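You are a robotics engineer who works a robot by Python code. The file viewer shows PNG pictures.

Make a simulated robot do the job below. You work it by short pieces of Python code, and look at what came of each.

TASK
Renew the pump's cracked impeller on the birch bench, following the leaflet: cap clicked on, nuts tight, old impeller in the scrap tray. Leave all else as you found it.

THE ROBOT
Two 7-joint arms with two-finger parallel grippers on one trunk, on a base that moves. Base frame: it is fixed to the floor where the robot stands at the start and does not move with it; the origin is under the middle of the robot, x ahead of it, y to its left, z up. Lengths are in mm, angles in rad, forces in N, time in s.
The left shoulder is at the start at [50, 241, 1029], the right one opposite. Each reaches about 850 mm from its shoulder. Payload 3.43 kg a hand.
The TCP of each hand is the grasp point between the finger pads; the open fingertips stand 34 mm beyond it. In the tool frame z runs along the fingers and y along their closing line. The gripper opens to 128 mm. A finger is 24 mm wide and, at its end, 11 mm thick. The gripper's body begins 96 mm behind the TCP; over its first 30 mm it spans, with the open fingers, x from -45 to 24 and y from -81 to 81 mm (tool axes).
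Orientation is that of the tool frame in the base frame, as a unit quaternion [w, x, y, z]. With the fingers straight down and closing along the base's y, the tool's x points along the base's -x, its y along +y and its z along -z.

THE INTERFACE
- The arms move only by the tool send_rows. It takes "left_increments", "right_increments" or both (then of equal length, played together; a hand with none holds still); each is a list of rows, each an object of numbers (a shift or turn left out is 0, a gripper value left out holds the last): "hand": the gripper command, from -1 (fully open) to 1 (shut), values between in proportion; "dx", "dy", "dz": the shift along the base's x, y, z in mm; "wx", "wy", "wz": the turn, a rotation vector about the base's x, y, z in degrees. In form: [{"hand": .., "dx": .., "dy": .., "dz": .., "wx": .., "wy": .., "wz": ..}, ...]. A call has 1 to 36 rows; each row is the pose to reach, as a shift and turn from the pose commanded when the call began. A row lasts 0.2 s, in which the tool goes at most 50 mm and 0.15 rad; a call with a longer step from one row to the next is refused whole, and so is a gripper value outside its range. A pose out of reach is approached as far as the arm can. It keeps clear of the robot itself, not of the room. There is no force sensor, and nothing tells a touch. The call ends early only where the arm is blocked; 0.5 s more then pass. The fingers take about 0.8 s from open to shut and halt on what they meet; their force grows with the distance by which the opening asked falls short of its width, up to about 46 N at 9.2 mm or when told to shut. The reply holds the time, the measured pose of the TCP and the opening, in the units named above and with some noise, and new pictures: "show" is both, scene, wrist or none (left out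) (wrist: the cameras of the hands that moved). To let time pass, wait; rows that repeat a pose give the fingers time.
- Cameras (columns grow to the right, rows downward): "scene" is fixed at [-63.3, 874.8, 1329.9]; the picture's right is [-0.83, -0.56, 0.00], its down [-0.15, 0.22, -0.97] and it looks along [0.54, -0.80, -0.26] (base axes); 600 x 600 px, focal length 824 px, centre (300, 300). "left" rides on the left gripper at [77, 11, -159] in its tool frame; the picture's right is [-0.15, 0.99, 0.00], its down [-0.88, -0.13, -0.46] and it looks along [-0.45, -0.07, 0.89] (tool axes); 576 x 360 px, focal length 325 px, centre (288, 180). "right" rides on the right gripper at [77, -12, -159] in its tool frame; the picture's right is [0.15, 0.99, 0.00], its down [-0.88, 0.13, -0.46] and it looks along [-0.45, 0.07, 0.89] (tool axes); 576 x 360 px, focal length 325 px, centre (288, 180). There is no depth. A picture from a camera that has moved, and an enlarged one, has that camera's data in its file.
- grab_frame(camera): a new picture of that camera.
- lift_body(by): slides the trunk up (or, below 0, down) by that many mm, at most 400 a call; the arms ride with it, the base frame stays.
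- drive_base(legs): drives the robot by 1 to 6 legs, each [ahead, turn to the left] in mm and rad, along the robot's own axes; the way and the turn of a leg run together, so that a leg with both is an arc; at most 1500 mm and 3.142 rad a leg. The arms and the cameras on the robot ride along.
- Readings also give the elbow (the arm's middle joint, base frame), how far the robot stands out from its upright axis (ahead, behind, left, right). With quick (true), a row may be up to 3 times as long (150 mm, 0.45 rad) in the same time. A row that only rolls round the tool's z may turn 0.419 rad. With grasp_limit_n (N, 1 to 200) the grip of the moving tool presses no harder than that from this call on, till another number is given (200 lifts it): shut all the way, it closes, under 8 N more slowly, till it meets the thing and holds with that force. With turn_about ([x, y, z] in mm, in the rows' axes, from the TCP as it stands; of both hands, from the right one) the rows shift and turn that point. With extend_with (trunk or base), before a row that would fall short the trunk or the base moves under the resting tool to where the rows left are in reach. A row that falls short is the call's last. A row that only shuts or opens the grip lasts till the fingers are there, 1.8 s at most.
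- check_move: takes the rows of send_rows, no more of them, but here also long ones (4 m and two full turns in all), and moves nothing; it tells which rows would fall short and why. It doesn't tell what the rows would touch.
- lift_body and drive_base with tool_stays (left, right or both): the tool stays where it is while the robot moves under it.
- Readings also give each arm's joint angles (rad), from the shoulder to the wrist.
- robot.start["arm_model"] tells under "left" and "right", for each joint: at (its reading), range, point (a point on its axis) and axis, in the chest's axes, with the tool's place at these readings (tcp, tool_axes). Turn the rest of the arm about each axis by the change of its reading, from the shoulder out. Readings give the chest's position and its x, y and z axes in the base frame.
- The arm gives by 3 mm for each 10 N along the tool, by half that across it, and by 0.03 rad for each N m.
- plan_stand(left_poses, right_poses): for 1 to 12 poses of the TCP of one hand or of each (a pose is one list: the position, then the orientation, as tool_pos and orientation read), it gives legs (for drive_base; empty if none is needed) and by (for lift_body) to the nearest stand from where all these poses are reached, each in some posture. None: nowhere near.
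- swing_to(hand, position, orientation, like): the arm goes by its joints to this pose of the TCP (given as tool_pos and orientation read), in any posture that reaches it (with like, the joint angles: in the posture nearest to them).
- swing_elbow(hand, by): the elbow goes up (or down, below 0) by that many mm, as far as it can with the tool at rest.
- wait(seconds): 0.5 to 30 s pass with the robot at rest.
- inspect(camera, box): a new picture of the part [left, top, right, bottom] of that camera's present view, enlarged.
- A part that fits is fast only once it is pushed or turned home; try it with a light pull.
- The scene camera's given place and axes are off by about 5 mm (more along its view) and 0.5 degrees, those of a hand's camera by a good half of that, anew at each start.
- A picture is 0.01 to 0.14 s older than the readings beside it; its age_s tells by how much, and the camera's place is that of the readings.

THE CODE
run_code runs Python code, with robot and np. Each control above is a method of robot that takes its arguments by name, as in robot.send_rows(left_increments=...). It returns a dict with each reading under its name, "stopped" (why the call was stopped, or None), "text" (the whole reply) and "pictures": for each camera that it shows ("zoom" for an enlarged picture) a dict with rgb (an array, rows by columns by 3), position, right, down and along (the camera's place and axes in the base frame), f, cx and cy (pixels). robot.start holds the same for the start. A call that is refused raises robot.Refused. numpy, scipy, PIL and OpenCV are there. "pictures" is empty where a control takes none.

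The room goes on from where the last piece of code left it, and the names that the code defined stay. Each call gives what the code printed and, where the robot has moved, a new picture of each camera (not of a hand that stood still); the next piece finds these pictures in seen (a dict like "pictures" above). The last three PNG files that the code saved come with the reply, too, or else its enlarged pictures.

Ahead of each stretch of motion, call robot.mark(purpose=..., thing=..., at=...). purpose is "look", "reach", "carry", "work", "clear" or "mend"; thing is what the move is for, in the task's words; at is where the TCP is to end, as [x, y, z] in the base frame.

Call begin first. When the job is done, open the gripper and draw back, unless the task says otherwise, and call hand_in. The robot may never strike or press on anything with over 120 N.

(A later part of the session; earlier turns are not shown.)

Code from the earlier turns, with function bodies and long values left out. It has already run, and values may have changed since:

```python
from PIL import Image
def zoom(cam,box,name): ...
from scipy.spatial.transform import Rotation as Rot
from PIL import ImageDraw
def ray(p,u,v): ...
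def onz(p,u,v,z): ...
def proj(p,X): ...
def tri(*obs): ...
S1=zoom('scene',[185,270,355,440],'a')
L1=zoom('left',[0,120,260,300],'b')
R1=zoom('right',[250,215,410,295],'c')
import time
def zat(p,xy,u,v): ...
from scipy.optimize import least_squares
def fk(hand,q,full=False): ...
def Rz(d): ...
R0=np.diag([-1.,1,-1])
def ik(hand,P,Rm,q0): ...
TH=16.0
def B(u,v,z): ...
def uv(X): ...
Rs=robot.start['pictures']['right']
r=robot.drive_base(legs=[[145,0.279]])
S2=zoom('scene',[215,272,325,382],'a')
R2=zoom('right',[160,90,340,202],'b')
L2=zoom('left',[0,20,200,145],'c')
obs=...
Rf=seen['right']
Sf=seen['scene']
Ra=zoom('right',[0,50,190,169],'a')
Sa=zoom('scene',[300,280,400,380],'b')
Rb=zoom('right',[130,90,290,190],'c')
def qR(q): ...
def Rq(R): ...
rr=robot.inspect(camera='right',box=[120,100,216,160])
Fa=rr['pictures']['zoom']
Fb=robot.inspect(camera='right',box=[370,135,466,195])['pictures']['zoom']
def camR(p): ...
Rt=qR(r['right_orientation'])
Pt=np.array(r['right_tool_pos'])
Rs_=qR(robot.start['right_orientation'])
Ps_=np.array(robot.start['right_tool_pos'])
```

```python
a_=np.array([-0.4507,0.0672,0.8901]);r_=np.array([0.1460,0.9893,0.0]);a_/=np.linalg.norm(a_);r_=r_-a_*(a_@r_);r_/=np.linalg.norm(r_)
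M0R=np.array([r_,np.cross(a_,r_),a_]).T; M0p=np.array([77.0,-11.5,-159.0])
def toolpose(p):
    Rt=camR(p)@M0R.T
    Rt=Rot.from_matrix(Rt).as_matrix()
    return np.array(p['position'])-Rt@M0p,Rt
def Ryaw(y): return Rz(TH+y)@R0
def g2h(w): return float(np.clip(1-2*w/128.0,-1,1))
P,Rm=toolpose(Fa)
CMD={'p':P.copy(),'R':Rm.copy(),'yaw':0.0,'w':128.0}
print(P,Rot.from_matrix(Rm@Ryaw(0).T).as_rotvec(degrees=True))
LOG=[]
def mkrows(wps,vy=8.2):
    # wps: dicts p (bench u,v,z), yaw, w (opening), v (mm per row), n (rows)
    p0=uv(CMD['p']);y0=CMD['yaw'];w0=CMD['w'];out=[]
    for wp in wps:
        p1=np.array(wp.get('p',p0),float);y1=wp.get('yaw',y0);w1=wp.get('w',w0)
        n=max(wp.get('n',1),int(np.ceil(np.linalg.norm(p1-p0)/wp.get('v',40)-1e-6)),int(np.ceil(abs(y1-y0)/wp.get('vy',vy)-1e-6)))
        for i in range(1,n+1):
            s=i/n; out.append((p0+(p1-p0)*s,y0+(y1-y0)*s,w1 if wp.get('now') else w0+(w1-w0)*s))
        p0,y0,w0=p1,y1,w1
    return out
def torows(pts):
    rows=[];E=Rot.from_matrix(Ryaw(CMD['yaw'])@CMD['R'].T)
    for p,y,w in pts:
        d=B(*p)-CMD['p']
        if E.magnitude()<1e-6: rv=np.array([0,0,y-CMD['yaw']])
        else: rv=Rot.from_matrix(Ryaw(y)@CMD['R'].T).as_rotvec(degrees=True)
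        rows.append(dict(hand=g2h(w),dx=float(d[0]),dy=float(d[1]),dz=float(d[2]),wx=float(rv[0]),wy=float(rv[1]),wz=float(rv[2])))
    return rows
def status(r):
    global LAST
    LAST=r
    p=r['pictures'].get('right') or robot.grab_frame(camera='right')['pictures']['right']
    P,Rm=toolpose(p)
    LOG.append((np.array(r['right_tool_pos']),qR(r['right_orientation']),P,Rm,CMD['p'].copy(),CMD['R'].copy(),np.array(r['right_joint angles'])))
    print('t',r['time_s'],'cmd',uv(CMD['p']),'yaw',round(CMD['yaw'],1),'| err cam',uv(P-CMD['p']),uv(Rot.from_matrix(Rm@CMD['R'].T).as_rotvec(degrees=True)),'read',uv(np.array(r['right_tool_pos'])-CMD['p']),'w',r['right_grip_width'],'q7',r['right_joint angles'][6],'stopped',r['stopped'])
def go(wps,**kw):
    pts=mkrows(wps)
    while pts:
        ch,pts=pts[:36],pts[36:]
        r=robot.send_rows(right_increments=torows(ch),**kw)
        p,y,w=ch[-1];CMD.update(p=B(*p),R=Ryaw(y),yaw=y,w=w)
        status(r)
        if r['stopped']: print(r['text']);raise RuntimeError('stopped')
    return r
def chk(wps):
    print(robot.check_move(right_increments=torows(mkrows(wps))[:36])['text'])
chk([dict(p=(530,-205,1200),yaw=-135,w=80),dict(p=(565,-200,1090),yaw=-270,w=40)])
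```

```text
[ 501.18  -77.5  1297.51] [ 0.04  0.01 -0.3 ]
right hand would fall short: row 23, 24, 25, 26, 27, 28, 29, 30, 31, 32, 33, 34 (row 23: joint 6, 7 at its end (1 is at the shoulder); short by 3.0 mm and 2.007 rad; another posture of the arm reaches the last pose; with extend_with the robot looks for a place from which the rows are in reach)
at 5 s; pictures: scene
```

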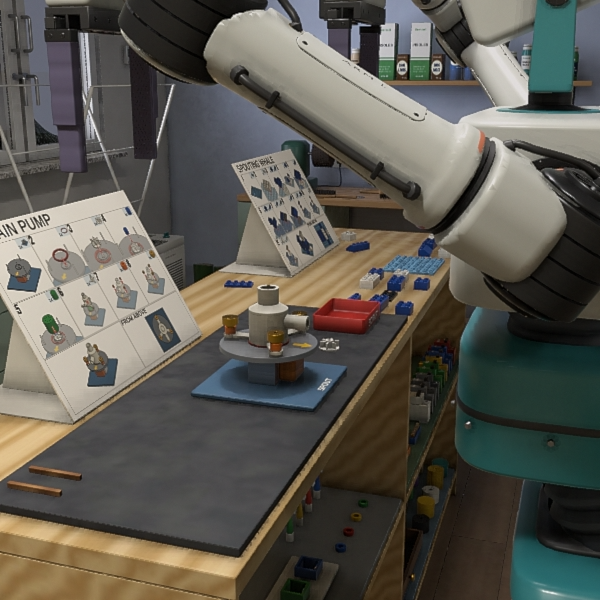

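```python
def torows(pts):
    rows=[];E=Rot.from_matrix(Ryaw(CMD['yaw'])@CMD['R'].T)
    for p,y,w in pts:
        d=B(*p)-CMD['p']
        if E.magnitude()<1e-6: rv=np.array([0,0,y-CMD['yaw']])
        else:
            rv=Rot.from_matrix(Ryaw(y)@CMD['R'].T).as_rotvec(degrees=True)
            if abs(rv[2]-(y-CMD['yaw']))>180: rv=rv*(1-360/np.linalg.norm(rv))
        rows.append(dict(hand=g2h(w),dx=float(d[0]),dy=float(d[1]),dz=float(d[2]),wx=float(rv[0]),wy=float(rv[1]),wz=float(rv[2])))
    return rows
chk([dict(p=(530,-205,1200),yaw=-135,w=80),dict(p=(565,-200,1090),yaw=-270,w=40)])
```

```text
every row is in reach
at 5 s; pictures: scene
```

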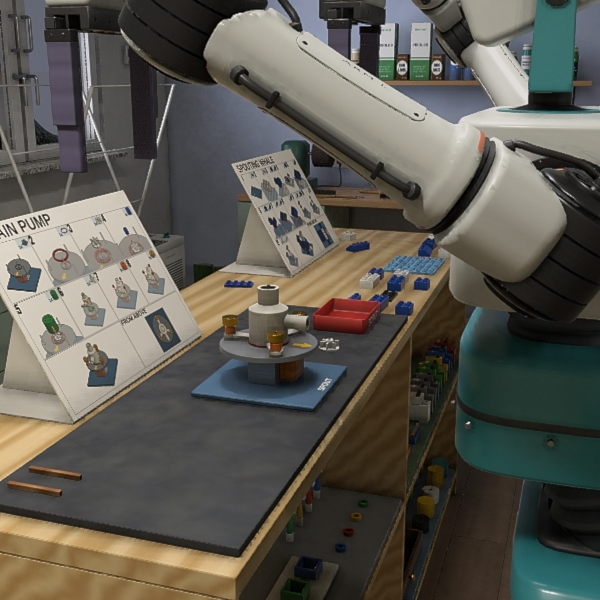

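```python
robot.mark(purpose='reach',thing='left front nut',at=B(565,-200,1000).tolist())
r=go([dict(p=(555,-203,1160),yaw=-150,w=100)])
```

```text
t 9.2 cmd [ 555. -203. 1160.] yaw -150.0 | err cam [-1.26  0.12 -2.6 ] [ 0.17 -0.06 -0.  ] read [-1.48 -0.97 -1.7 ] w 99.8 q7 0.375 stopped None
at 9 s; pictures: scene, right
```

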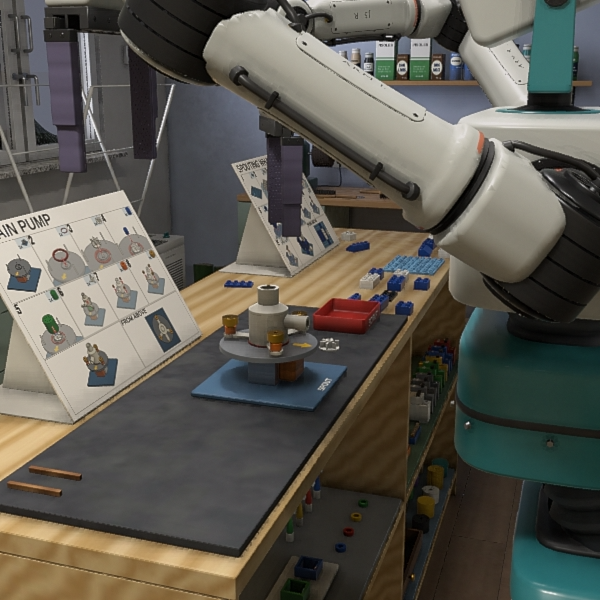

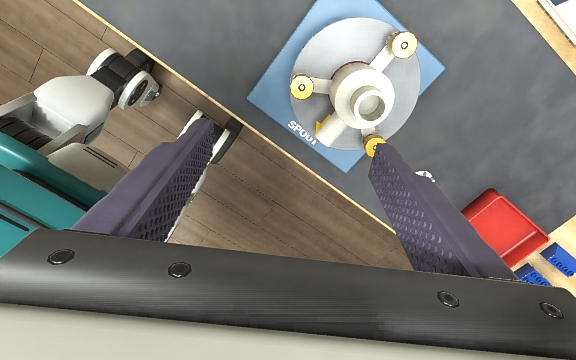

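```python
def zc(cam,X,half,name=None,ref=None):
    ref=ref or robot.grab_frame(camera=cam)['pictures'][cam]
    u,v=proj(ref,X);H,W=ref['rgb'].shape[:2]
    hw=half;hh=half*H/W
    u=np.clip(u,hw,W-hw);v=np.clip(v,hh,H-hh)
    p=robot.inspect(camera=cam,box=[int(round(u-hw)),int(round(v-hh)),int(round(u+hw)),int(round(v+hh))])['pictures']['zoom']
    if name: Image.fromarray(p['rgb']).save(name+'.png')
    return p
R3=zoom('right',[260,20,484,160],'a')
R3L=zc('right',B(565,-200,980),48);R3F=zc('right',B(658,-252,980),48);R3N=zc('right',B(596,-253,1030),48);R3R=zc('right',B(565,-306,980),48)
Image.fromarray(np.vstack([np.hstack([R3L['rgb'],R3F['rgb']]),np.hstack([R3N['rgb'],R3R['rgb']])])).save('b.png')
S3=zoom('scene',[240,160,340,260],'c')
T3=toolpose(R3);W3=r['right_grip_width']
```

```text
at 9 s; pictures: a.png, b.png, c.png
```

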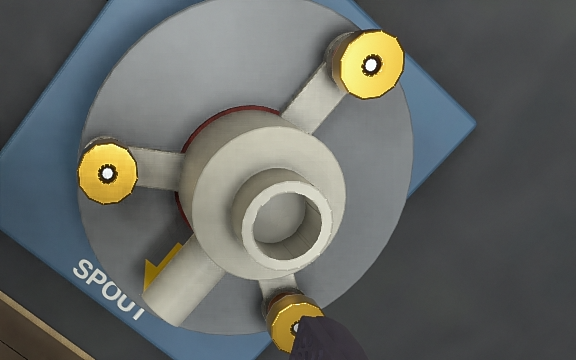

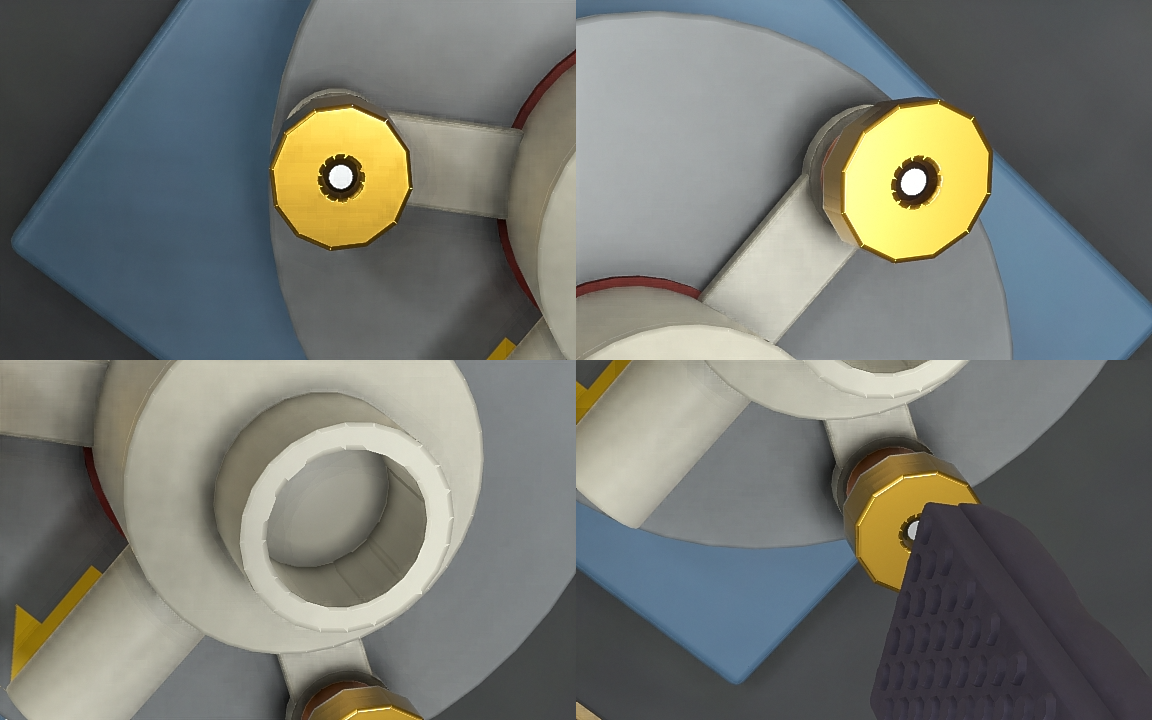

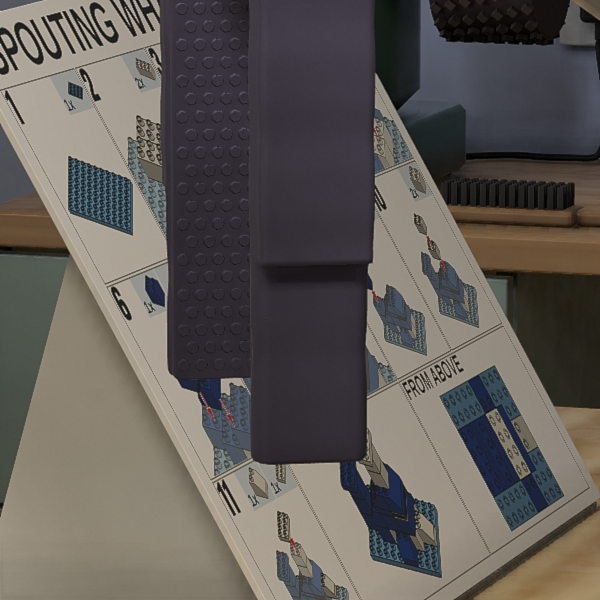

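```python
# observations: (camera kind, picture, feature, u, v, sigma px)
OB=[('s',S2,'nL',331.5,330,1),('s',S2,'nF',83.5,243,1),('s',S2,'nR',460.5,221.5,1),('s',S2,'neck',290,83.5,1),
('r',R2,'nL',404.5,181,.7),('r',R2,'nF',281.5,332,.7),('r',R2,'nR',186,154,.7),('r',R2,'neck',279.5,269.5,.7),
('l',L2,'nL',149.5,112,.8),('l',L2,'nF',137.5,322,.8),
('r',R3L,'nL',341.5,177.5,1.2),('r',R3F,'nF',340.5,180,1.2),('r',R3N,'neck',346,167,1.5),('r',R3R,'nR',341,173,3),
('s',S1,'pA',457,488,3),('l',L1,'pA',345,28,2),('r',R1,'pA',473,137,2),('r',R3L,'pA',10,243,3),
('s',S1,'pB',572,341,3),('l',L1,'pB',107,142,2),('r',R3R,'pB',160,326,3),
('s',S1,'pC',20,433,3),('l',L1,'pC',490,260,2),('l',L2,'pC',399,292,2),('r',R2,'pC',439,314,2),
('s',Sa,'imp',176.5,360,1),('r',Ra,'imp',454,172,1),('r',Rb,'imp',70.5,60.5,1),('l',L1,'imp',48,265,1)]
FOB=[(Fa,128,-1,12,420.5,101),(Fa,128,-1,-12,419,322.5),(Fb,128,1,12,175,63),(Fb,128,1,-12,112.5,262.5)]
SFB=[]
def corr(kind,p,c=None):
    c=CAL[kind] if c is None else c
    Rc=camR(p);Rn=Rc@Rot.from_rotvec(c[:3]).as_matrix()
    q=dict(p);q['position']=np.array(p['position'])+Rc@c[3:6];q['right'],q['down'],q['along']=Rn.T
    return q
CAL={k:np.zeros(6) for k in 'srl'}
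FE={'nL':B(565,-200,980),'nF':B(658,-252,980),'nR':B(565,-306,980),'neck':B(596,-253,1030),'pA':np.array([522,-22,886.]),'pB':np.array([577,-200,886.]),'pC':np.array([709,25,886.]),'imp':B(554,-438,895)}
def BA():
    global FG
    names=list(FE)
    def un(x): return {'s':x[0:6],'r':x[6:12],'l':x[12:18]},x[18:21],{n:x[21+3*i:24+3*i] for i,n in enumerate(names)}
    def f(x):
        c,g,F=un(x);res=[]
        for k,p,n,u,v,s in OB: res+=list((proj(corr(k,p,c[k]),F[n])-[u,v])/s)
        for p,w,sy,xx,u,v in FOB:
            P,Rm=toolpose(p);res+=list((proj(corr('r',p,c['r']),P+Rm@[np.sign(xx)*(12+g[2]),sy*(w/2+g[0]),34+g[1]])-[u,v])/2)
        for p,(P,Rm),t,u,v,s in SFB: res+=list((proj(corr('s',p,c['s']),P+Rm@np.array(t))-[u,v])/s)
        res+=list(c['s'][:3]/0.009)+list(c['s'][3:]/[5,5,10])
        for k in 'rl': res+=list(c[k][:3]/0.005)+list(c[k][3:]/3)
        res+=list(g/[2,0.7,0.7])
        return np.array(res)
    x0=np.r_[CAL['s'],CAL['r'],CAL['l'],0,0,0,np.concatenate([FE[n] for n in names])]
    s=least_squares(f,x0,x_scale='jac');c,FG,F=un(s.x);CAL.update(c);FE.update(F)
    sd=np.sqrt(np.diag(np.linalg.inv(s.jac.T@s.jac)))
    for k in c: print(k,np.degrees(c[k][:3]),c[k][3:])
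    print('finger',FG,'cost',s.cost)
    for i,n in enumerate(names): print(n,uv(F[n]),sd[21+3*i:24+3*i])
    print(np.round(s.fun[:2*len(OB)+2*len(FOB)+2*len(SFB)],1))
BA()
```

```text
s [ 0.09 -0.16 -0.09] [0.24 1.71 8.97]
r [ 0.29 -0.25  0.35] [-2.96  1.9   0.52]
l [-0.01  0.35  0.02] [0.27 1.41 3.68]
finger [ 1.51 -0.17  0.03] cost 11.457964999405625
nL [ 568.24 -204.46  975.65] [0.24 0.24 1.46]
nF [ 661.15 -257.61  976.04] [0.49 0.33 1.58]
nR [ 568.26 -311.34  976.17] [0.42 0.45 1.58]
neck [ 599.36 -257.69 1026.76] [0.36 0.31 1.42]
pA [ 499.9  -168.73  882.39] [0.52 0.54 1.69]
pB [ 500.44 -347.15  883.96] [0.65 1.13 2.16]
pC [ 687.61 -168.02  883.66] [1.1  0.88 2.11]
imp [ 559.12 -447.23  891.26] [0.75 0.95 2.05]
[ 0.4 -0.1 -0.2  0.1  0.2 -0.  -0.3  0.2 -0.4  0.1  0.2  0.2  0.4 -0.1  0.6  0.1  0.1  0.2 -0.2 -0.1 -0.2 -0.3  0.   0.1  0.3  0.6  0.7 -0.1 -0.8
  0.3 -1.   1.1 -0.9 -0.3 -1.2 -0.3  0.  -0.4  0.  -0.6  0.2 -0.2  0.1 -0.7  0.4 -0.3  0.6  0.  -0.7 -0.3 -0.1 -0.1 -0.9 -0.2  0.6 -0.   0.2 -0.1
 -0.2  0.6  0.1 -0.8  0.1 -0.6 -0.3  0.7]
at 9 s; pictures: none, as the robot has not moved
```

```python
CMD['p']=CMD['p']+B(-1.26,0.12,-2.6)
r=go([dict(p=(568.2,-204.5,1075),yaw=-240,w=45),dict(p=(568.2,-204.5,1022),yaw=-270,w=33,v=14)])
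def tile(ps,name,cols=2):
    ims=[p['rgb'] if isinstance(p,dict) else p for p in ps]
    H=max(i.shape[0] for i in ims);W=max(i.shape[1] for i in ims)
    rows=int(np.ceil(len(ims)/cols));out=np.zeros((rows*H,cols*W,3),np.uint8)
    for k,i in enumerate(ims): out[k//cols*H:k//cols*H+i.shape[0],k%cols*W:k%cols*W+i.shape[1]]=i
    Image.fromarray(out).save(name+'.png')
R4L=zc('right',FE['nL'],60);R4F=zc('right',FE['nF'],48);R4N=zc('right',FE['neck'],70);R4R=zc('right',FE['nR'],48)
tile([R4L,R4F,R4N,R4R],'a')
S4=zc('scene',FE['nL']+[0,0,15],50,'b');T4=toolpose(R4L);W4=r['right_grip_width']
```

```text
t 12.7 cmd [ 568.2 -204.5 1022. ] yaw -270.0 | err cam [ 1.95 -1.29  1.48] [-0.03  0.08 -0.04] read [ 2.34 -0.71  0.4 ] w 32.9 q7 2.566 stopped None
at 13 s; pictures: scene, right, a.png, b.png
```

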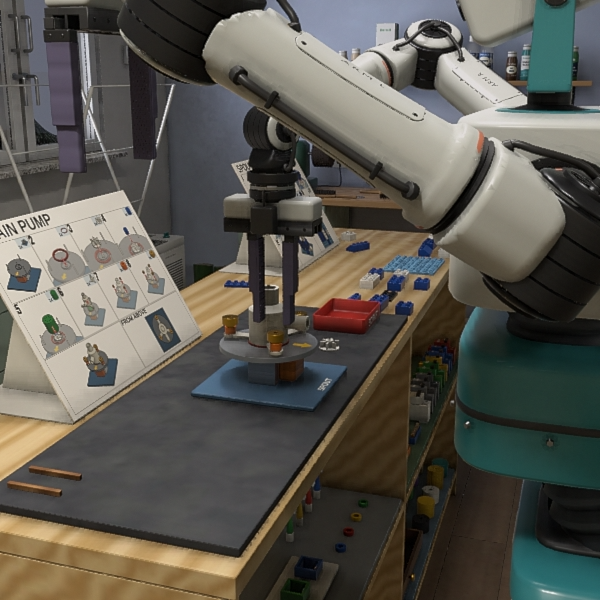

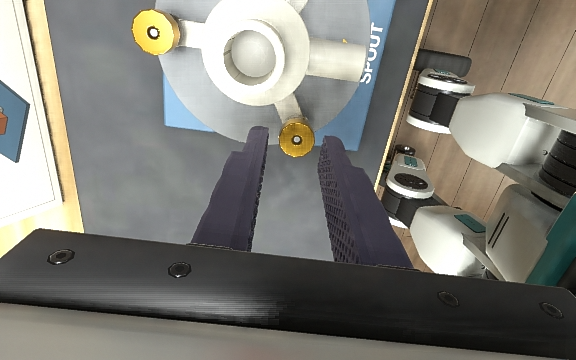

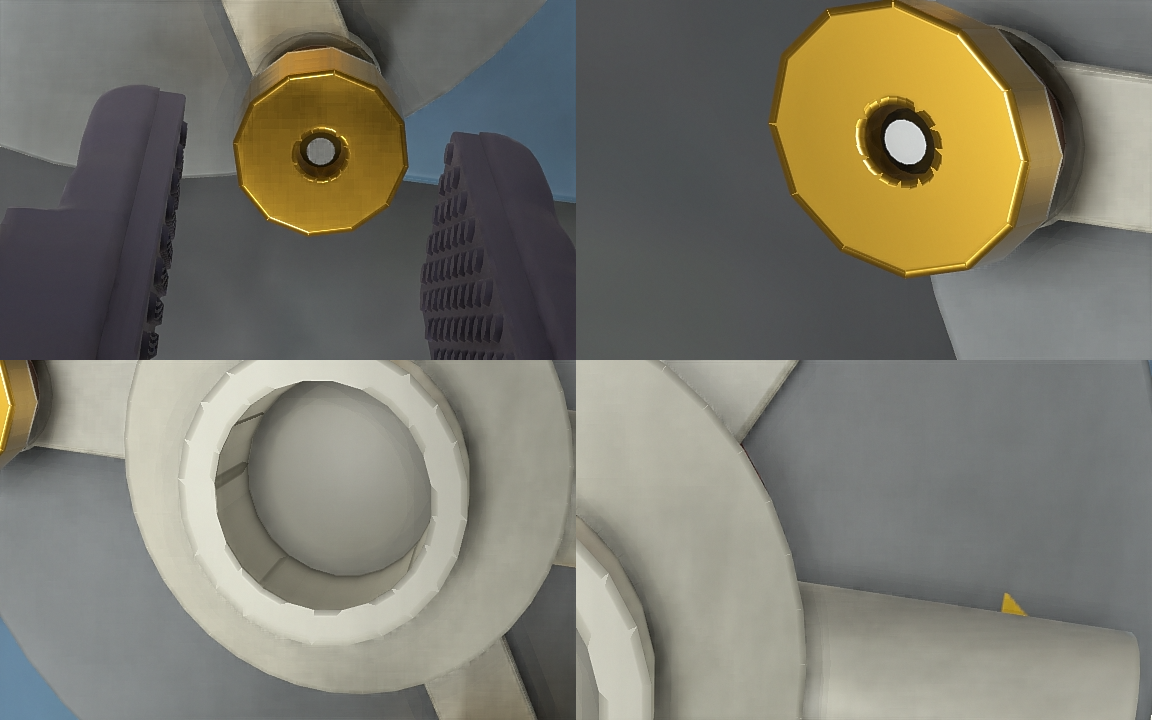

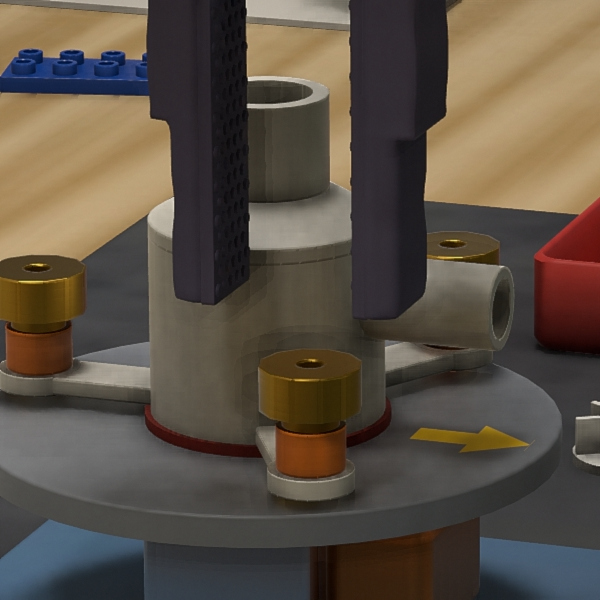

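```python
for i in range(2):
    time.sleep(0.4)
    g=robot.grab_frame(camera='right');p=g['pictures']['right']
    P,Rm=toolpose(p);print(g['text'],g.keys(),uv(P-CMD['p']),p['age_s'])
r=robot.wait(seconds=0.5);status(r)
R4b=zc('right',FE['nL'],60)
tile([R4L,R4b],'a')
```

```text
taken dict_keys(['stopped', 'text', 'taken', 'pictures']) [ 1.95 -1.29  1.48] 0.09
taken dict_keys(['stopped', 'text', 'taken', 'pictures']) [ 1.95 -1.29  1.48] 0.09
t 13.2 cmd [ 568.2 -204.5 1022. ] yaw -270.0 | err cam [ 1.77 -1.23  1.42] [0.   0.08 0.09] read [ 2.24 -0.68  0.4 ] w 32.9 q7 2.564 stopped None
at 13 s; pictures: scene, a.png
```

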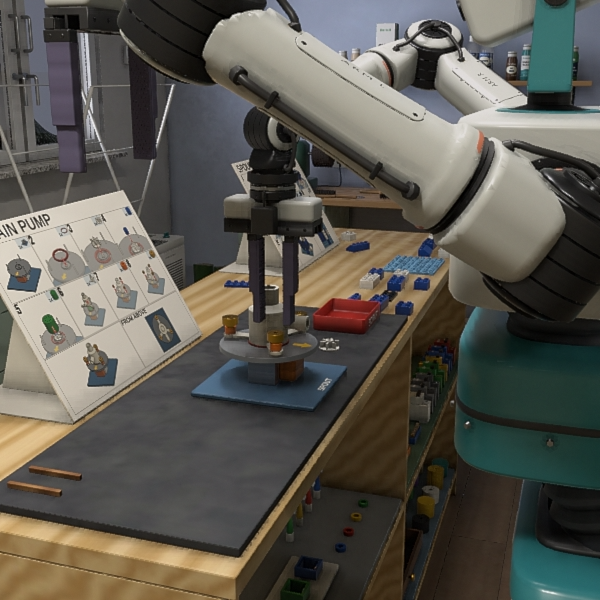

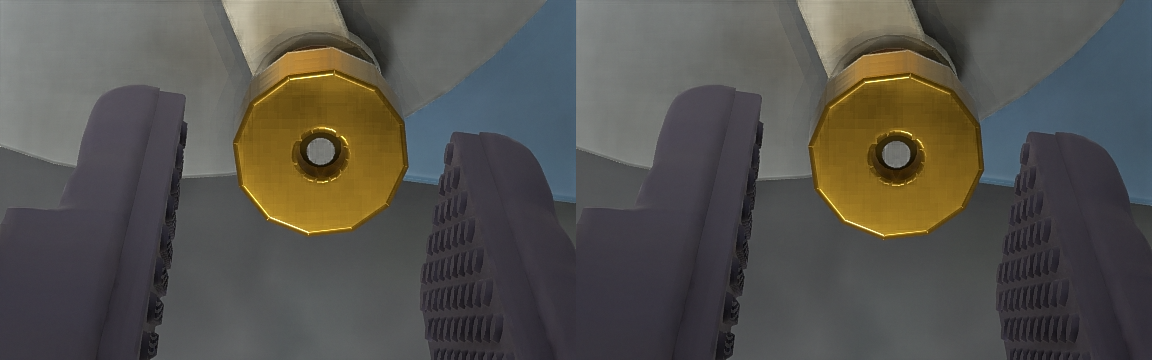

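```python
def circ(X,r,n=48,Rm=np.eye(3)):
    a=np.linspace(0,2*np.pi,n+1);return np.array(X)+(Rm@np.array([r*np.cos(a),r*np.sin(a),0*a])).T
def over(kind,p,curves,scale=1,col=(0,255,0)):
    q=corr(kind,p);im=Image.fromarray(p['rgb'])
    if scale!=1: im=im.resize((im.width*scale,im.height*scale),Image.LANCZOS)
    d=ImageDraw.Draw(im)
    for c in curves:
        c=np.atleast_2d(c);px=proj(q,c)*scale
        if len(px)==1:
            x,y=px[0];d.line([(x-4,y),(x+4,y)],fill=(255,0,0));d.line([(x,y-4),(x,y+4)],fill=(255,0,0))
        else: d.line([tuple(a) for a in px],fill=col)
    return np.array(im)
def tips(T,w):
    P,Rm=T;out=[]
    for s in(-1,1):
        y=s*(w/2+FG[0]);z=34+FG[1]
        out.append(P+(Rm@np.array([[12,y,z-20],[12,y,z],[-12,y,z],[-12,y,z-20]]).T).T)
    return out
R4L=R4b;R4F=zc('right',FE['nF'],48);R4N=zc('right',FE['neck'],80);S4=zc('scene',FE['nL']+[0,0,15],50);T4=toolpose(R4L)
cv=[circ(FE[n],12.3) for n in('nL','nF','nR')]+[FE[n] for n in('nL','nF','nR','neck')]+[circ(FE['neck'],16.3)]+tips(T4,32.9)
tile([over('r',p,cv) for p in(R4L,R4F,R4N)],'a')
tile([over('s',S4,cv,2)],'b',1)
for n,p in(('nL',R4L),('nF',R4F),('neck',R4N)): print(n,proj(corr('r',p),FE[n]))
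print([proj(corr('s',S4),t[1:3]) for t in tips(T4,32.9)],[proj(corr('r',R4L),t[1:3]) for t in tips(T4,32.9)])
```

```text
nL [315.46 172.48]
nF [325.23 175.2 ]
neck [314.75 171.38]
[array([[252.66, 284.44],
       [217.  , 311.7 ]]), array([[393.9 , 297.69],
       [360.6 , 325.46]])] [array([[181.95,  94.16],
       [162.2 , 263.79]]), array([[457.07, 131.31],
       [423.69, 297.29]])]
at 13 s; pictures: a.png, b.png
```

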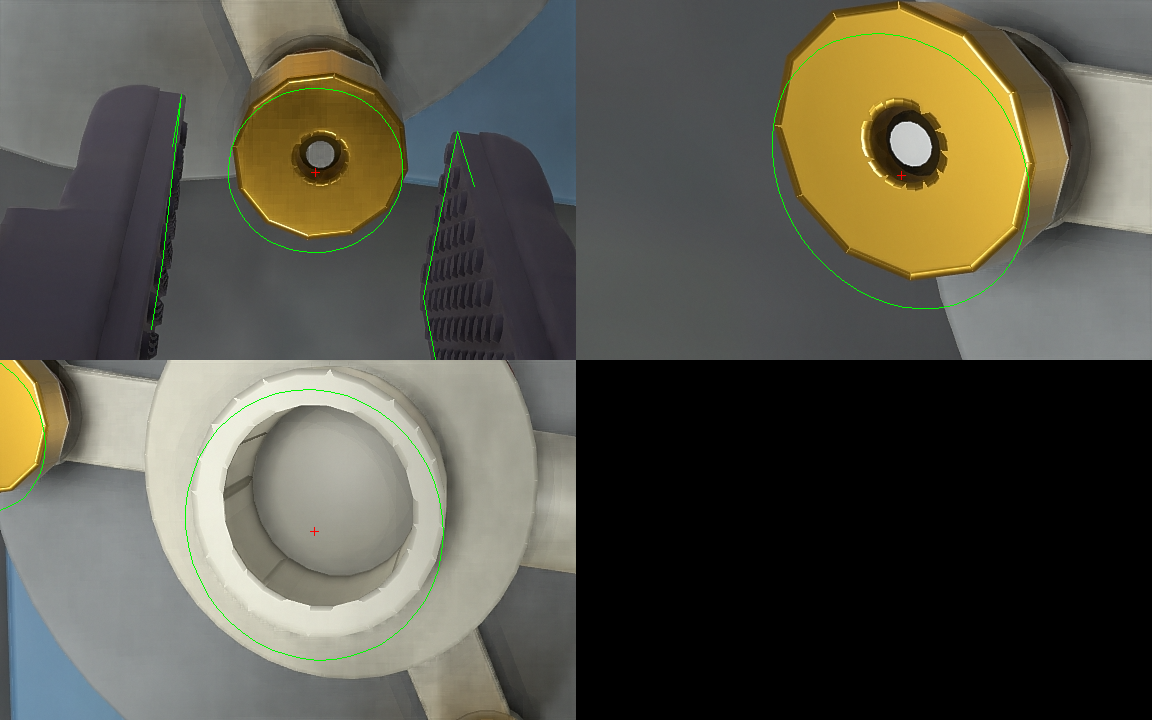

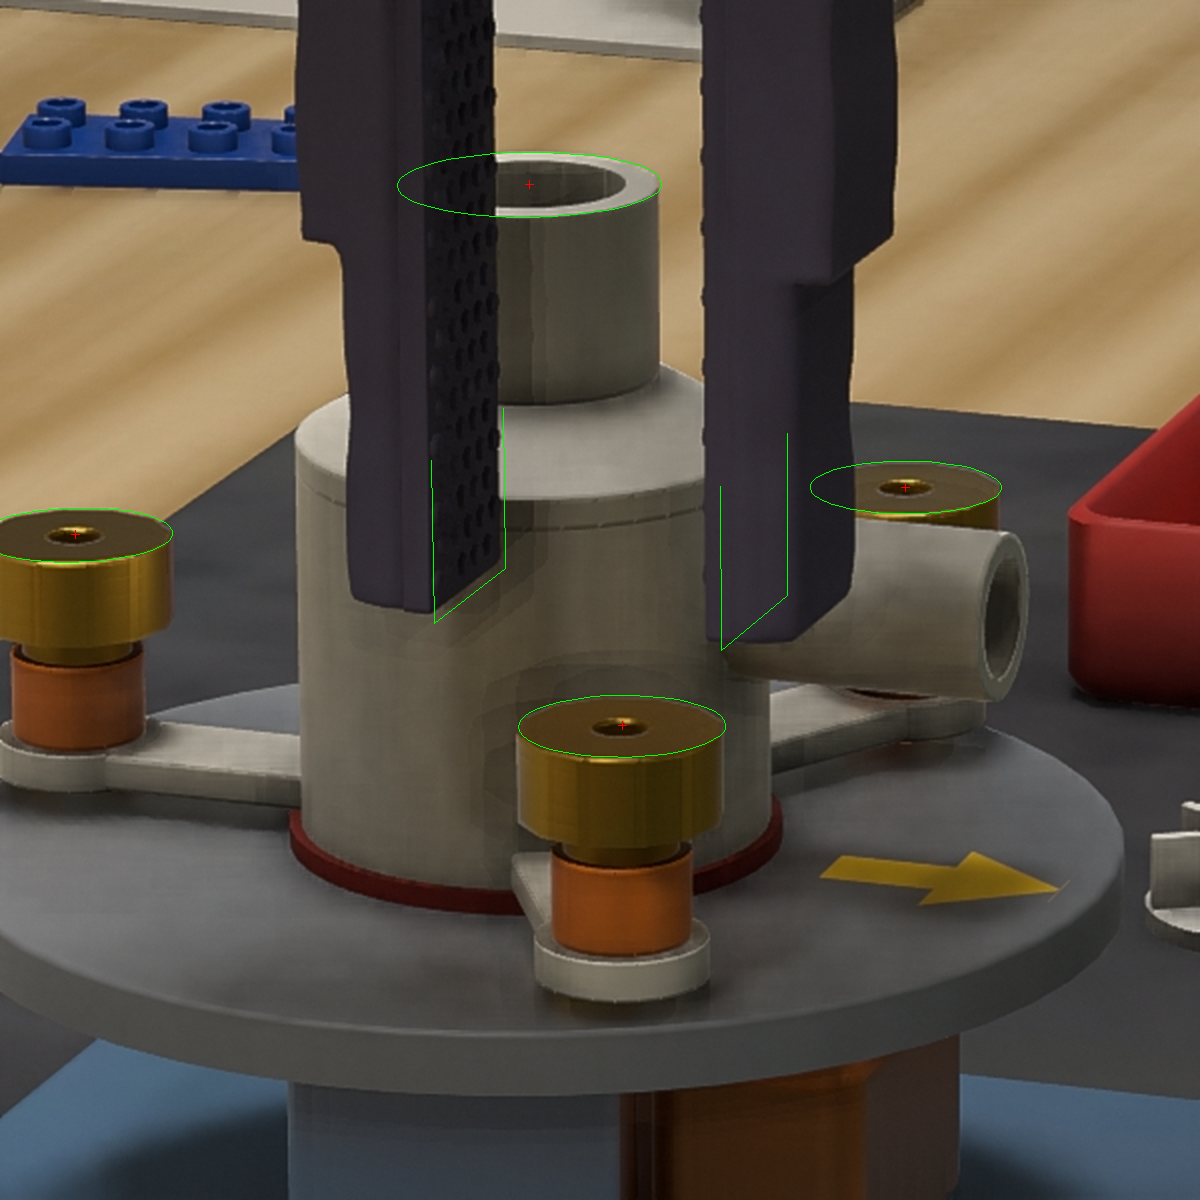

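```python
OB+=[('r',R4L,'nL',320.5,157,1.2),('r',R4F,'nF',328,145,1.5),('r',R4N,'neck',318,145,2)]
FOB+=[(R4L,32.9,-1,12,185,94),(R4L,32.9,1,12,452,131),(R4L,32.9,1,-12,423,297)]
SFB=[(S4,R4L,32.9,-1,-12,216,306.5),(S4,R4L,32.9,-1,12,249.5,279),(S4,R4L,32.9,1,-12,354,320)]
def key(p): return tuple(np.round(p['position'],1))
PD={}
def pfix(p,d):
    # move a hand-camera picture by a pose error d (rot about the TCP, shift)
    P,Rm=toolpose(p);E=Rot.from_rotvec(d[:3]).as_matrix();q=dict(p)
    q['position']=P+d[3:]+E@(np.array(p['position'])-P)
    for k in('right','down','along'): q[k]=E@np.array(p[k])
    return q
def BA(show=True):
    global FG
    names=list(FE);ks=sorted({key(o[1]) for o in OB if o[0]!='s'}|{key(o[1]) for o in SFB});n0=21+3*len(names)
    def un(x): return {'s':x[0:6],'r':x[6:12],'l':x[12:18]},x[18:21],{n:x[21+3*i:24+3*i] for i,n in enumerate(names)},{k:x[n0+6*i:n0+6*i+6] for i,k in enumerate(ks)}
    def f(x):
        c,g,F,D=un(x);res=[]
        for k,p,n,u,v,s in OB: res+=list((proj(corr(k,p if k=='s' else pfix(p,D[key(p)]),c[k]),F[n])-[u,v])/s)
        for p,w,sy,xx,u,v in FOB:
            P,Rm=toolpose(p);res+=list((proj(corr('r',p,c['r']),P+Rm@[np.sign(xx)*(12+g[2]),sy*(w/2+g[0]),34+g[1]])-[u,v])/2)
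        for p,pr,w,sy,xx,u,v in SFB:
            P,Rm=toolpose(pfix(pr,D[key(pr)]));res+=list((proj(corr('s',p,c['s']),P+Rm@[np.sign(xx)*(12+g[2]),sy*(w/2+g[0]),34+g[1]])-[u,v])/1.2)
        res+=list(c['s'][:3]/0.009)+list(c['s'][3:]/[5,5,10])
        for k in 'rl': res+=list(c[k][:3]/0.005)+list(c[k][3:]/3)
        res+=list(g/[2,0.7,0.7])
        for k in ks: res+=list(D[k][:3]/0.002)+list(D[k][3:]/0.7)
        return np.array(res)
    x0=np.r_[CAL['s'],CAL['r'],CAL['l'],FG,np.concatenate([FE[n] for n in names]),np.concatenate([PD.get(k,np.zeros(6)) for k in ks])]
    s=least_squares(f,x0,x_scale='jac');c,FG,F,D=un(s.x);CAL.update(c);FE.update(F);PD.update(D)
    sd=np.sqrt(np.diag(np.linalg.inv(s.jac.T@s.jac)))
    for k in c: print(k,np.degrees(c[k][:3]),c[k][3:])
    print('finger',FG,'cost',s.cost)
    for i,n in enumerate(names): print(n,uv(F[n]),sd[21+3*i:24+3*i])
    for k in ks: print(uv(np.array(k)),uv(np.degrees(D[k][:3])),uv(D[k][3:]))
    if show: print(np.round(s.fun[:2*len(OB)+2*len(FOB)+2*len(SFB)],1))
BA()
P,Rm=toolpose(pfix(R4L,PD[key(R4L)]));print('tool',uv(P),'nut in tool',Rm.T@(FE['nL']-P))
```

```text
s [-0.01 -0.11 -0.11] [-0.15  1.21  8.06]
r [ 0.44 -0.38  0.35] [-2.46  2.31  2.29]
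l [0.03 0.33 0.05] [-0.14  0.91  4.38]
finger [ 0.94 -0.28 -0.11] cost 16.573411299141085
nL [ 567.87 -205.24  973.83] [0.47 0.47 0.95]
nF [ 660.98 -258.72  973.91] [0.58 0.53 1.02]
nR [ 567.86 -312.35  974.15] [0.59 0.62 1.07]
neck [ 599.08 -258.87 1024.79] [0.5  0.5  0.93]
pA [ 499.43 -169.42  880.15] [0.72 0.71 1.39]
pB [ 499.84 -347.9   881.83] [0.85 1.28 1.9 ]
pC [ 687.55 -169.12  881.15] [1.2  1.03 1.73]
imp [ 558.61 -448.88  888.68] [0.93 1.05 1.6 ]
[ 176.89 -261.07 1274.6 ] [-0.03  0.03 -0.02] [-0.15 -0.19 -0.16]
[ 435.58    9.09 1252.9 ] [0.04 0.01 0.  ] [-0.01 -0.1  -0.16]
[ 383.35 -223.84 1456.5 ] [-0.01  0.02 -0.05] [-0.22 -0.13 -0.02]
[ 557.4   107.42 1432.7 ] [ 0.02 -0.02  0.01] [ 0.13  0.07 -0.03]
[ 614.51 -154.88 1316.6 ] [-0.02 -0.   -0.01] [ 0.16 -0.62  0.56]
[ 581.81 -282.72 1182.4 ] [-0.03 -0.01  0.03] [ 0.08  1.01 -0.16]
[ 0.4 -0.3 -0.2  0.2  0.1 -0.1 -0.1  0.3  0.1  0.1  0.1  0.5  0.4 -0.3 -0.4 -0.3  0.1  0.2 -0.2 -0.1 -0.4 -0.2 -0.   0.2  0.6  0.3  0.7 -0.2 -0.9
  0.5 -1.   1.1 -0.4 -0.3 -0.9 -0.  -0.1 -0.4  0.2 -0.6  0.2  0.   0.2 -0.5  0.3 -0.4  0.5  0.1 -0.5 -0.1 -0.1 -0.1 -0.9 -0.1  0.6 -0.   0.2 -0.2
 -0.1 -0.3  0.  -0.  -0.   0.9 -0.1  0.7  0.2 -1.   0.2 -0.6 -0.   0.6 -0.   0.2  0.8 -0.2 -1.2 -0.1 -0.8 -0.1  0.7  0.2  0.1 -0.2]
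tool [ 570.05 -204.72 1023.26] nut in tool [ 0.49  2.12 49.43]
at 13 s; pictures: none, as the robot has not moved
```

```python
CMD['p']=P.copy()
nL=uv(FE['nL'])
r=go([dict(p=(nL[0],nL[1],1010),yaw=-283,w=32,n=2),dict(p=(nL[0],nL[1],997.5),yaw=-285,n=2),dict(n=1)])
def look(X,sh=50,rh=60):
    pr=zc('right',X,rh);ps=zc('scene',X,sh);return pr,ps
R5,S5=look(FE['nL']);T5=toolpose(R5)
cv=[circ(FE['nL'],12.3),FE['nL']]+tips(T5,32)
tile([over('r',R5,cv,2)],'a',1);tile([over('s',S5,cv,2)[300:900]],'b',1)
```

```text
t 14.4 cmd [ 567.87 -205.24  997.5 ] yaw -285.0 | err cam [-0.91 -0.68  1.5 ] [0.08 0.01 0.23] read [-0.15 -1.45  1.5 ] w 32.9 q7 2.841 stopped None
at 14 s; pictures: scene, right, a.png, b.png
```

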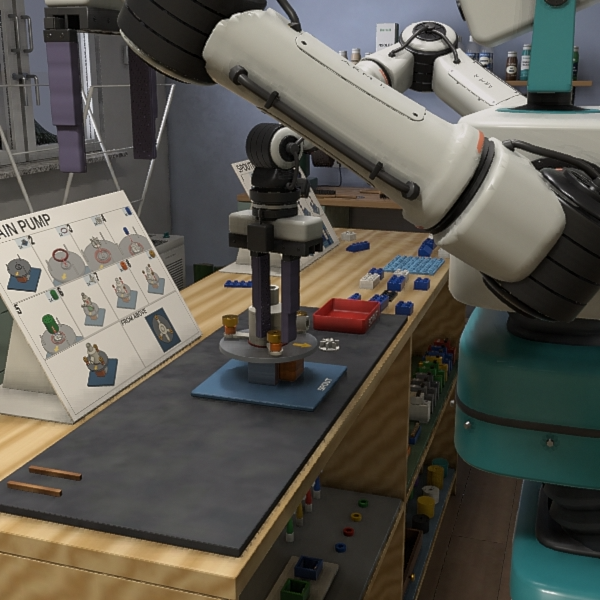

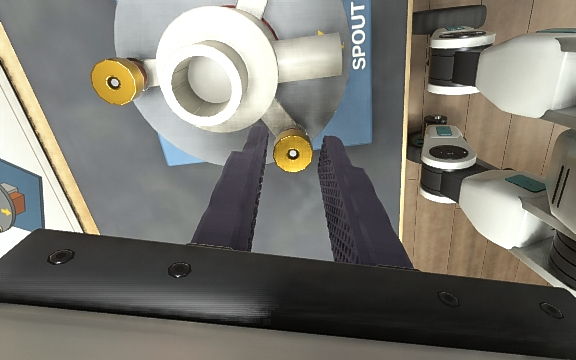

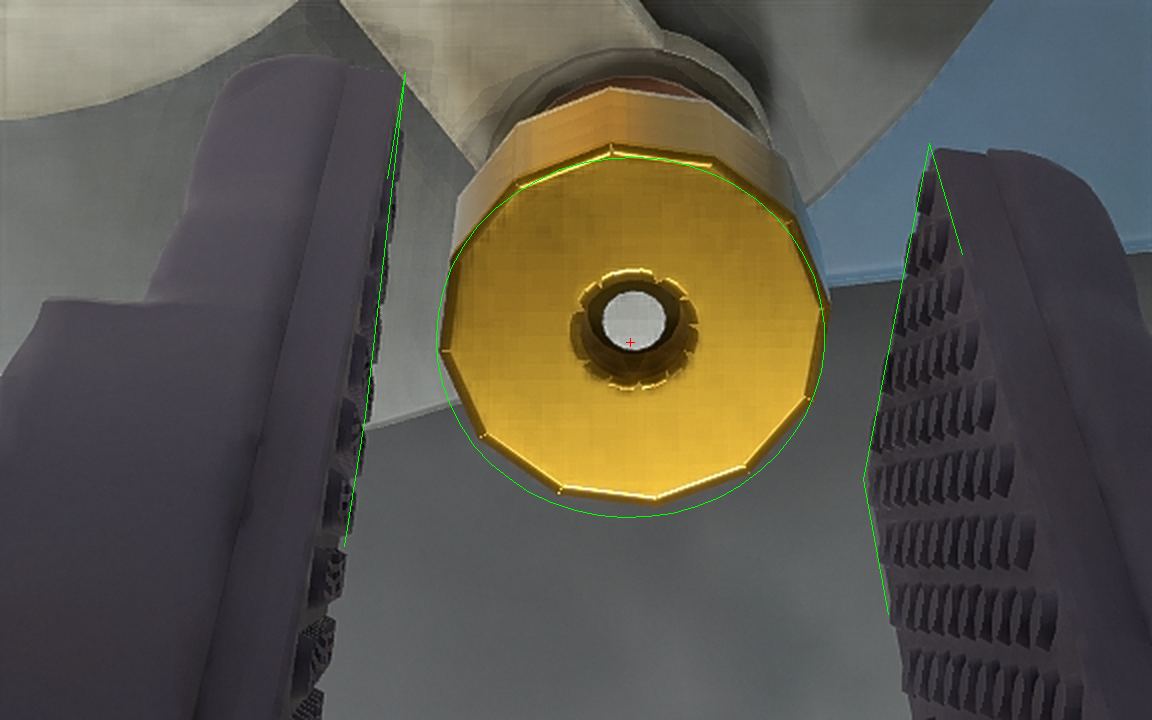

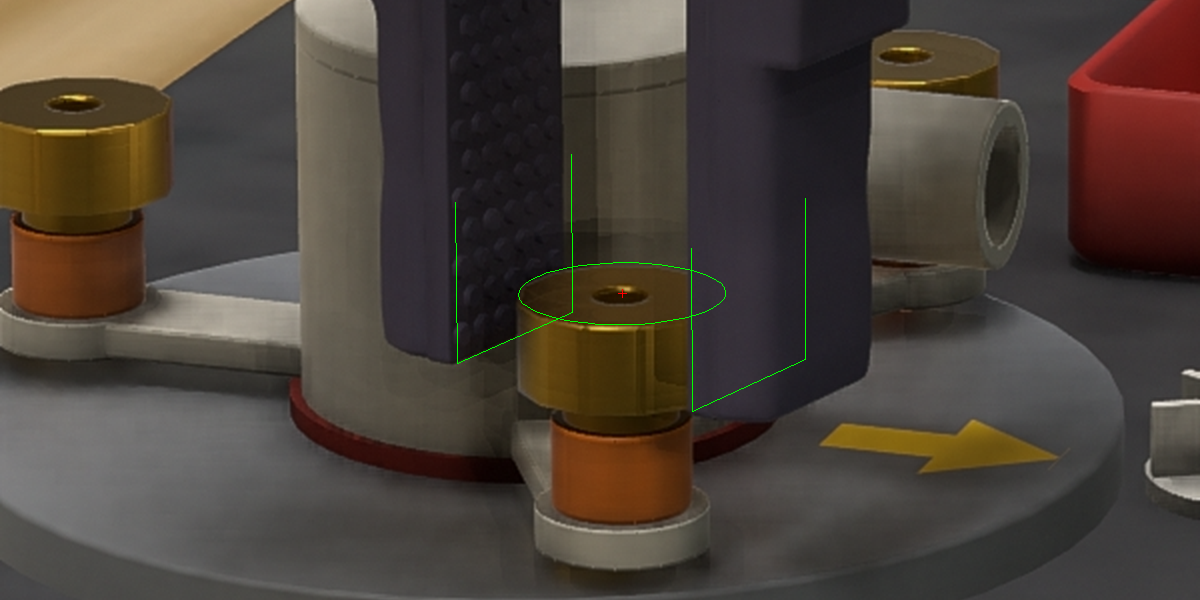

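```python
def intool(p,u,v,tz):
    P,Rm=toolpose(p);o,d=ray(corr('r',p),u,v);o=Rm.T@(o-P);d=Rm.T@d
    return o+d*(tz-o[2])/d[2]
for tz in(24,25,26):
    t=intool(R5,317.5,162.5,tz);print(t,'tool actual',uv(FE['nL']-T5[1]@t))
for l in LOG: print(uv(l[0]-l[4]),uv(l[2]-l[4]),np.degrees(Rot.from_matrix(l[1]@l[3].T).as_rotvec()))
rows=[dict(hand=1,wz=float(a),dz=0.1*i) for i,a in enumerate([22,44,66])]
print(robot.check_move(right_increments=rows)['text'])
```

```text
[ 0.84 -0.67 24.  ] tool actual [ 567.44 -204.3   997.83]
[ 0.44 -0.6  25.  ] tool actual [ 567.41 -204.7   998.83]
[ 0.04 -0.53 26.  ] tool actual [ 567.38 -205.11  999.83]
[-1.48 -0.97 -1.7 ] [-1.26  0.12 -2.6 ] [ 0.02 -0.16  0.01]
[ 2.34 -0.71  0.4 ] [ 1.95 -1.29  1.48] [-0.04  0.    0.05]
[ 2.24 -0.68  0.4 ] [ 1.77 -1.23  1.42] [-0.07 -0.    0.01]
[-0.15 -1.45  1.5 ] [-0.91 -0.68  1.5 ] [0.01 0.05 0.07]
every row is in reach
at 14 s; pictures: scene
```

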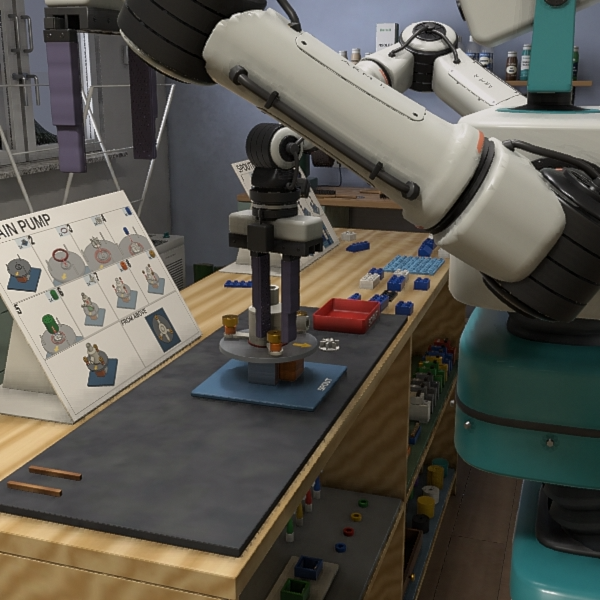

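```python
robot.mark(purpose='work',thing='left front nut',at=B(nL[0],nL[1],998).tolist())
r=go([dict(w=0)])
try:
    r=go([dict(yaw=-275,vy=12),dict(p=(nL[0],nL[1],998.2),yaw=-105,vy=22),dict(n=1)])
except robot.Refused as e:
    print('refused',e)
R6,S6=look(FE['nL']);T6=toolpose(R6)
cv=[circ(FE['nL'],12.3),FE['nL']]+tips(T6,r['right_grip_width'])
tile([over('r',R6,cv,2)],'a',1);tile([over('s',S6,cv,2)[300:900]],'b',1)
```

```text
t 15.2 cmd [ 567.87 -205.24  997.5 ] yaw -285.0 | err cam [-0.06 -0.38  1.95] [0.04 0.02 0.14] read [ 0.36 -1.49  1.3 ] w 22.7 q7 2.843 stopped None
t 17.5 cmd [ 567.87 -205.24  998.2 ] yaw -105.0 | err cam [-0.83 -0.63  2.03] [-0.05 -0.24  0.15] read [ 0.18 -1.75  1.1 ] w 22.2 q7 -0.216 stopped None
at 18 s; pictures: scene, right, a.png, b.png
```

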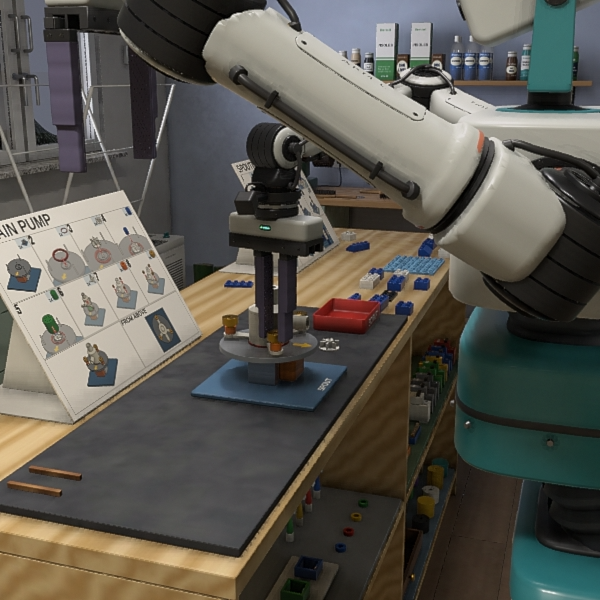

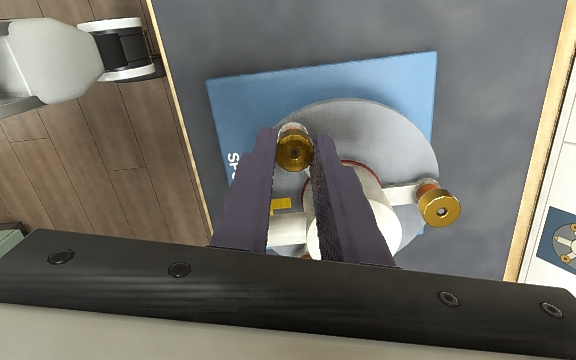

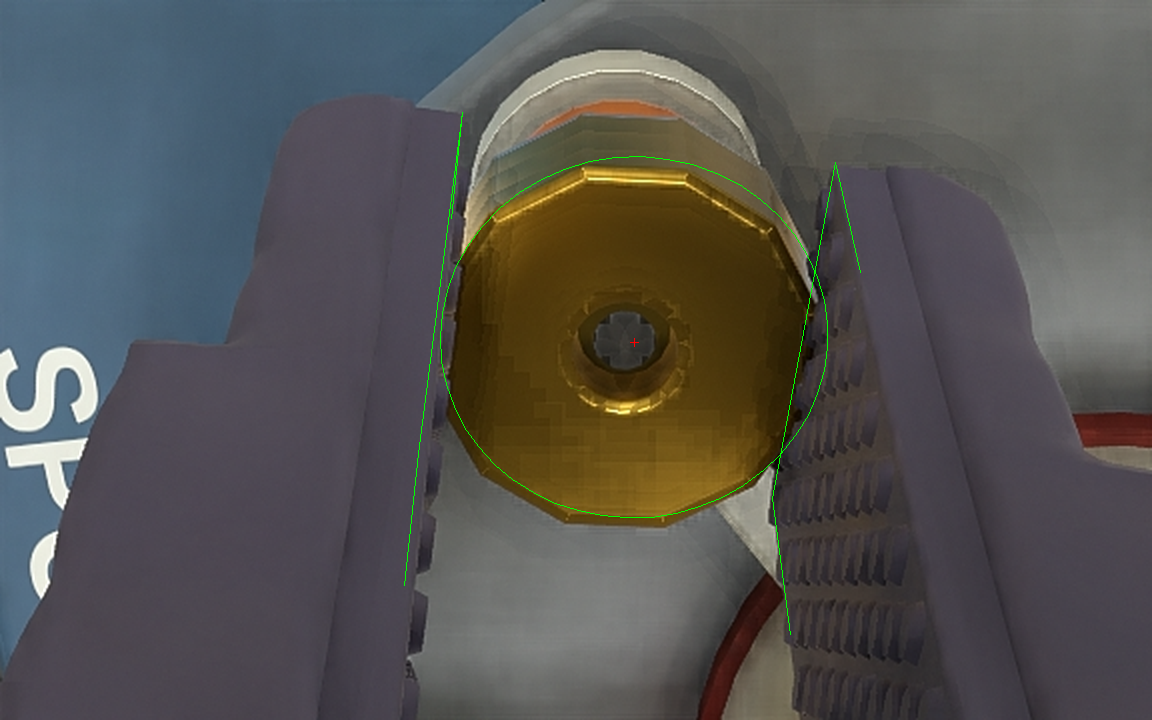

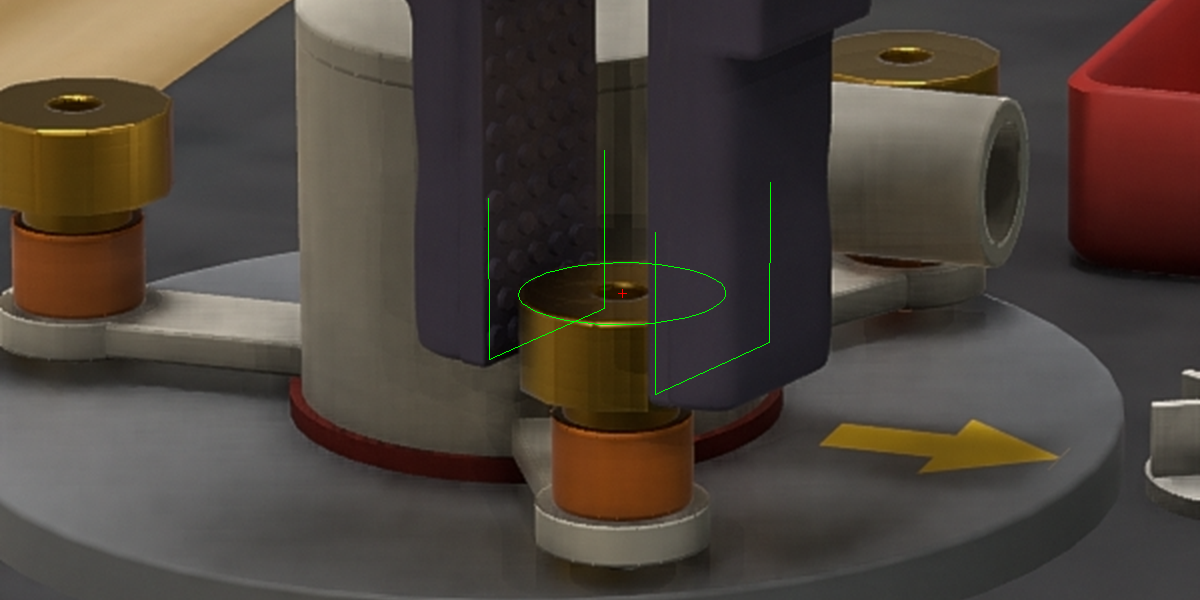

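```python
r=go([dict(p=(nL[0],nL[1],998.5),yaw=45,vy=22),dict(n=1)])
R7,S7=look(FE['nL']);T7=toolpose(R7)
def crop(p,X,hw,hh,s,kind='s'):
    u,v=np.round(proj(corr(kind,p),X)).astype(int)
    return np.array(Image.fromarray(p['rgb']).crop((u-hw,v-hh,u+hw,v+hh)).resize((2*hw*s,2*hh*s),Image.LANCZOS))
tile([crop(p,FE['nL']-[0,0,14],65,100,3) for p in(S5,S6,S7)],'b',3)
tile([over('r',R7,[FE['nL']],2)],'a',1)
```

```text
t 19.3 cmd [ 567.87 -205.24  998.5 ] yaw 45.0 | err cam [-0.03 -0.77  1.72] [ 0.37 -0.26 -0.03] read [-0.26 -1.11  1.2 ] w 22.1 q7 -2.815 stopped None
at 19 s; pictures: scene, right, b.png, a.png
```

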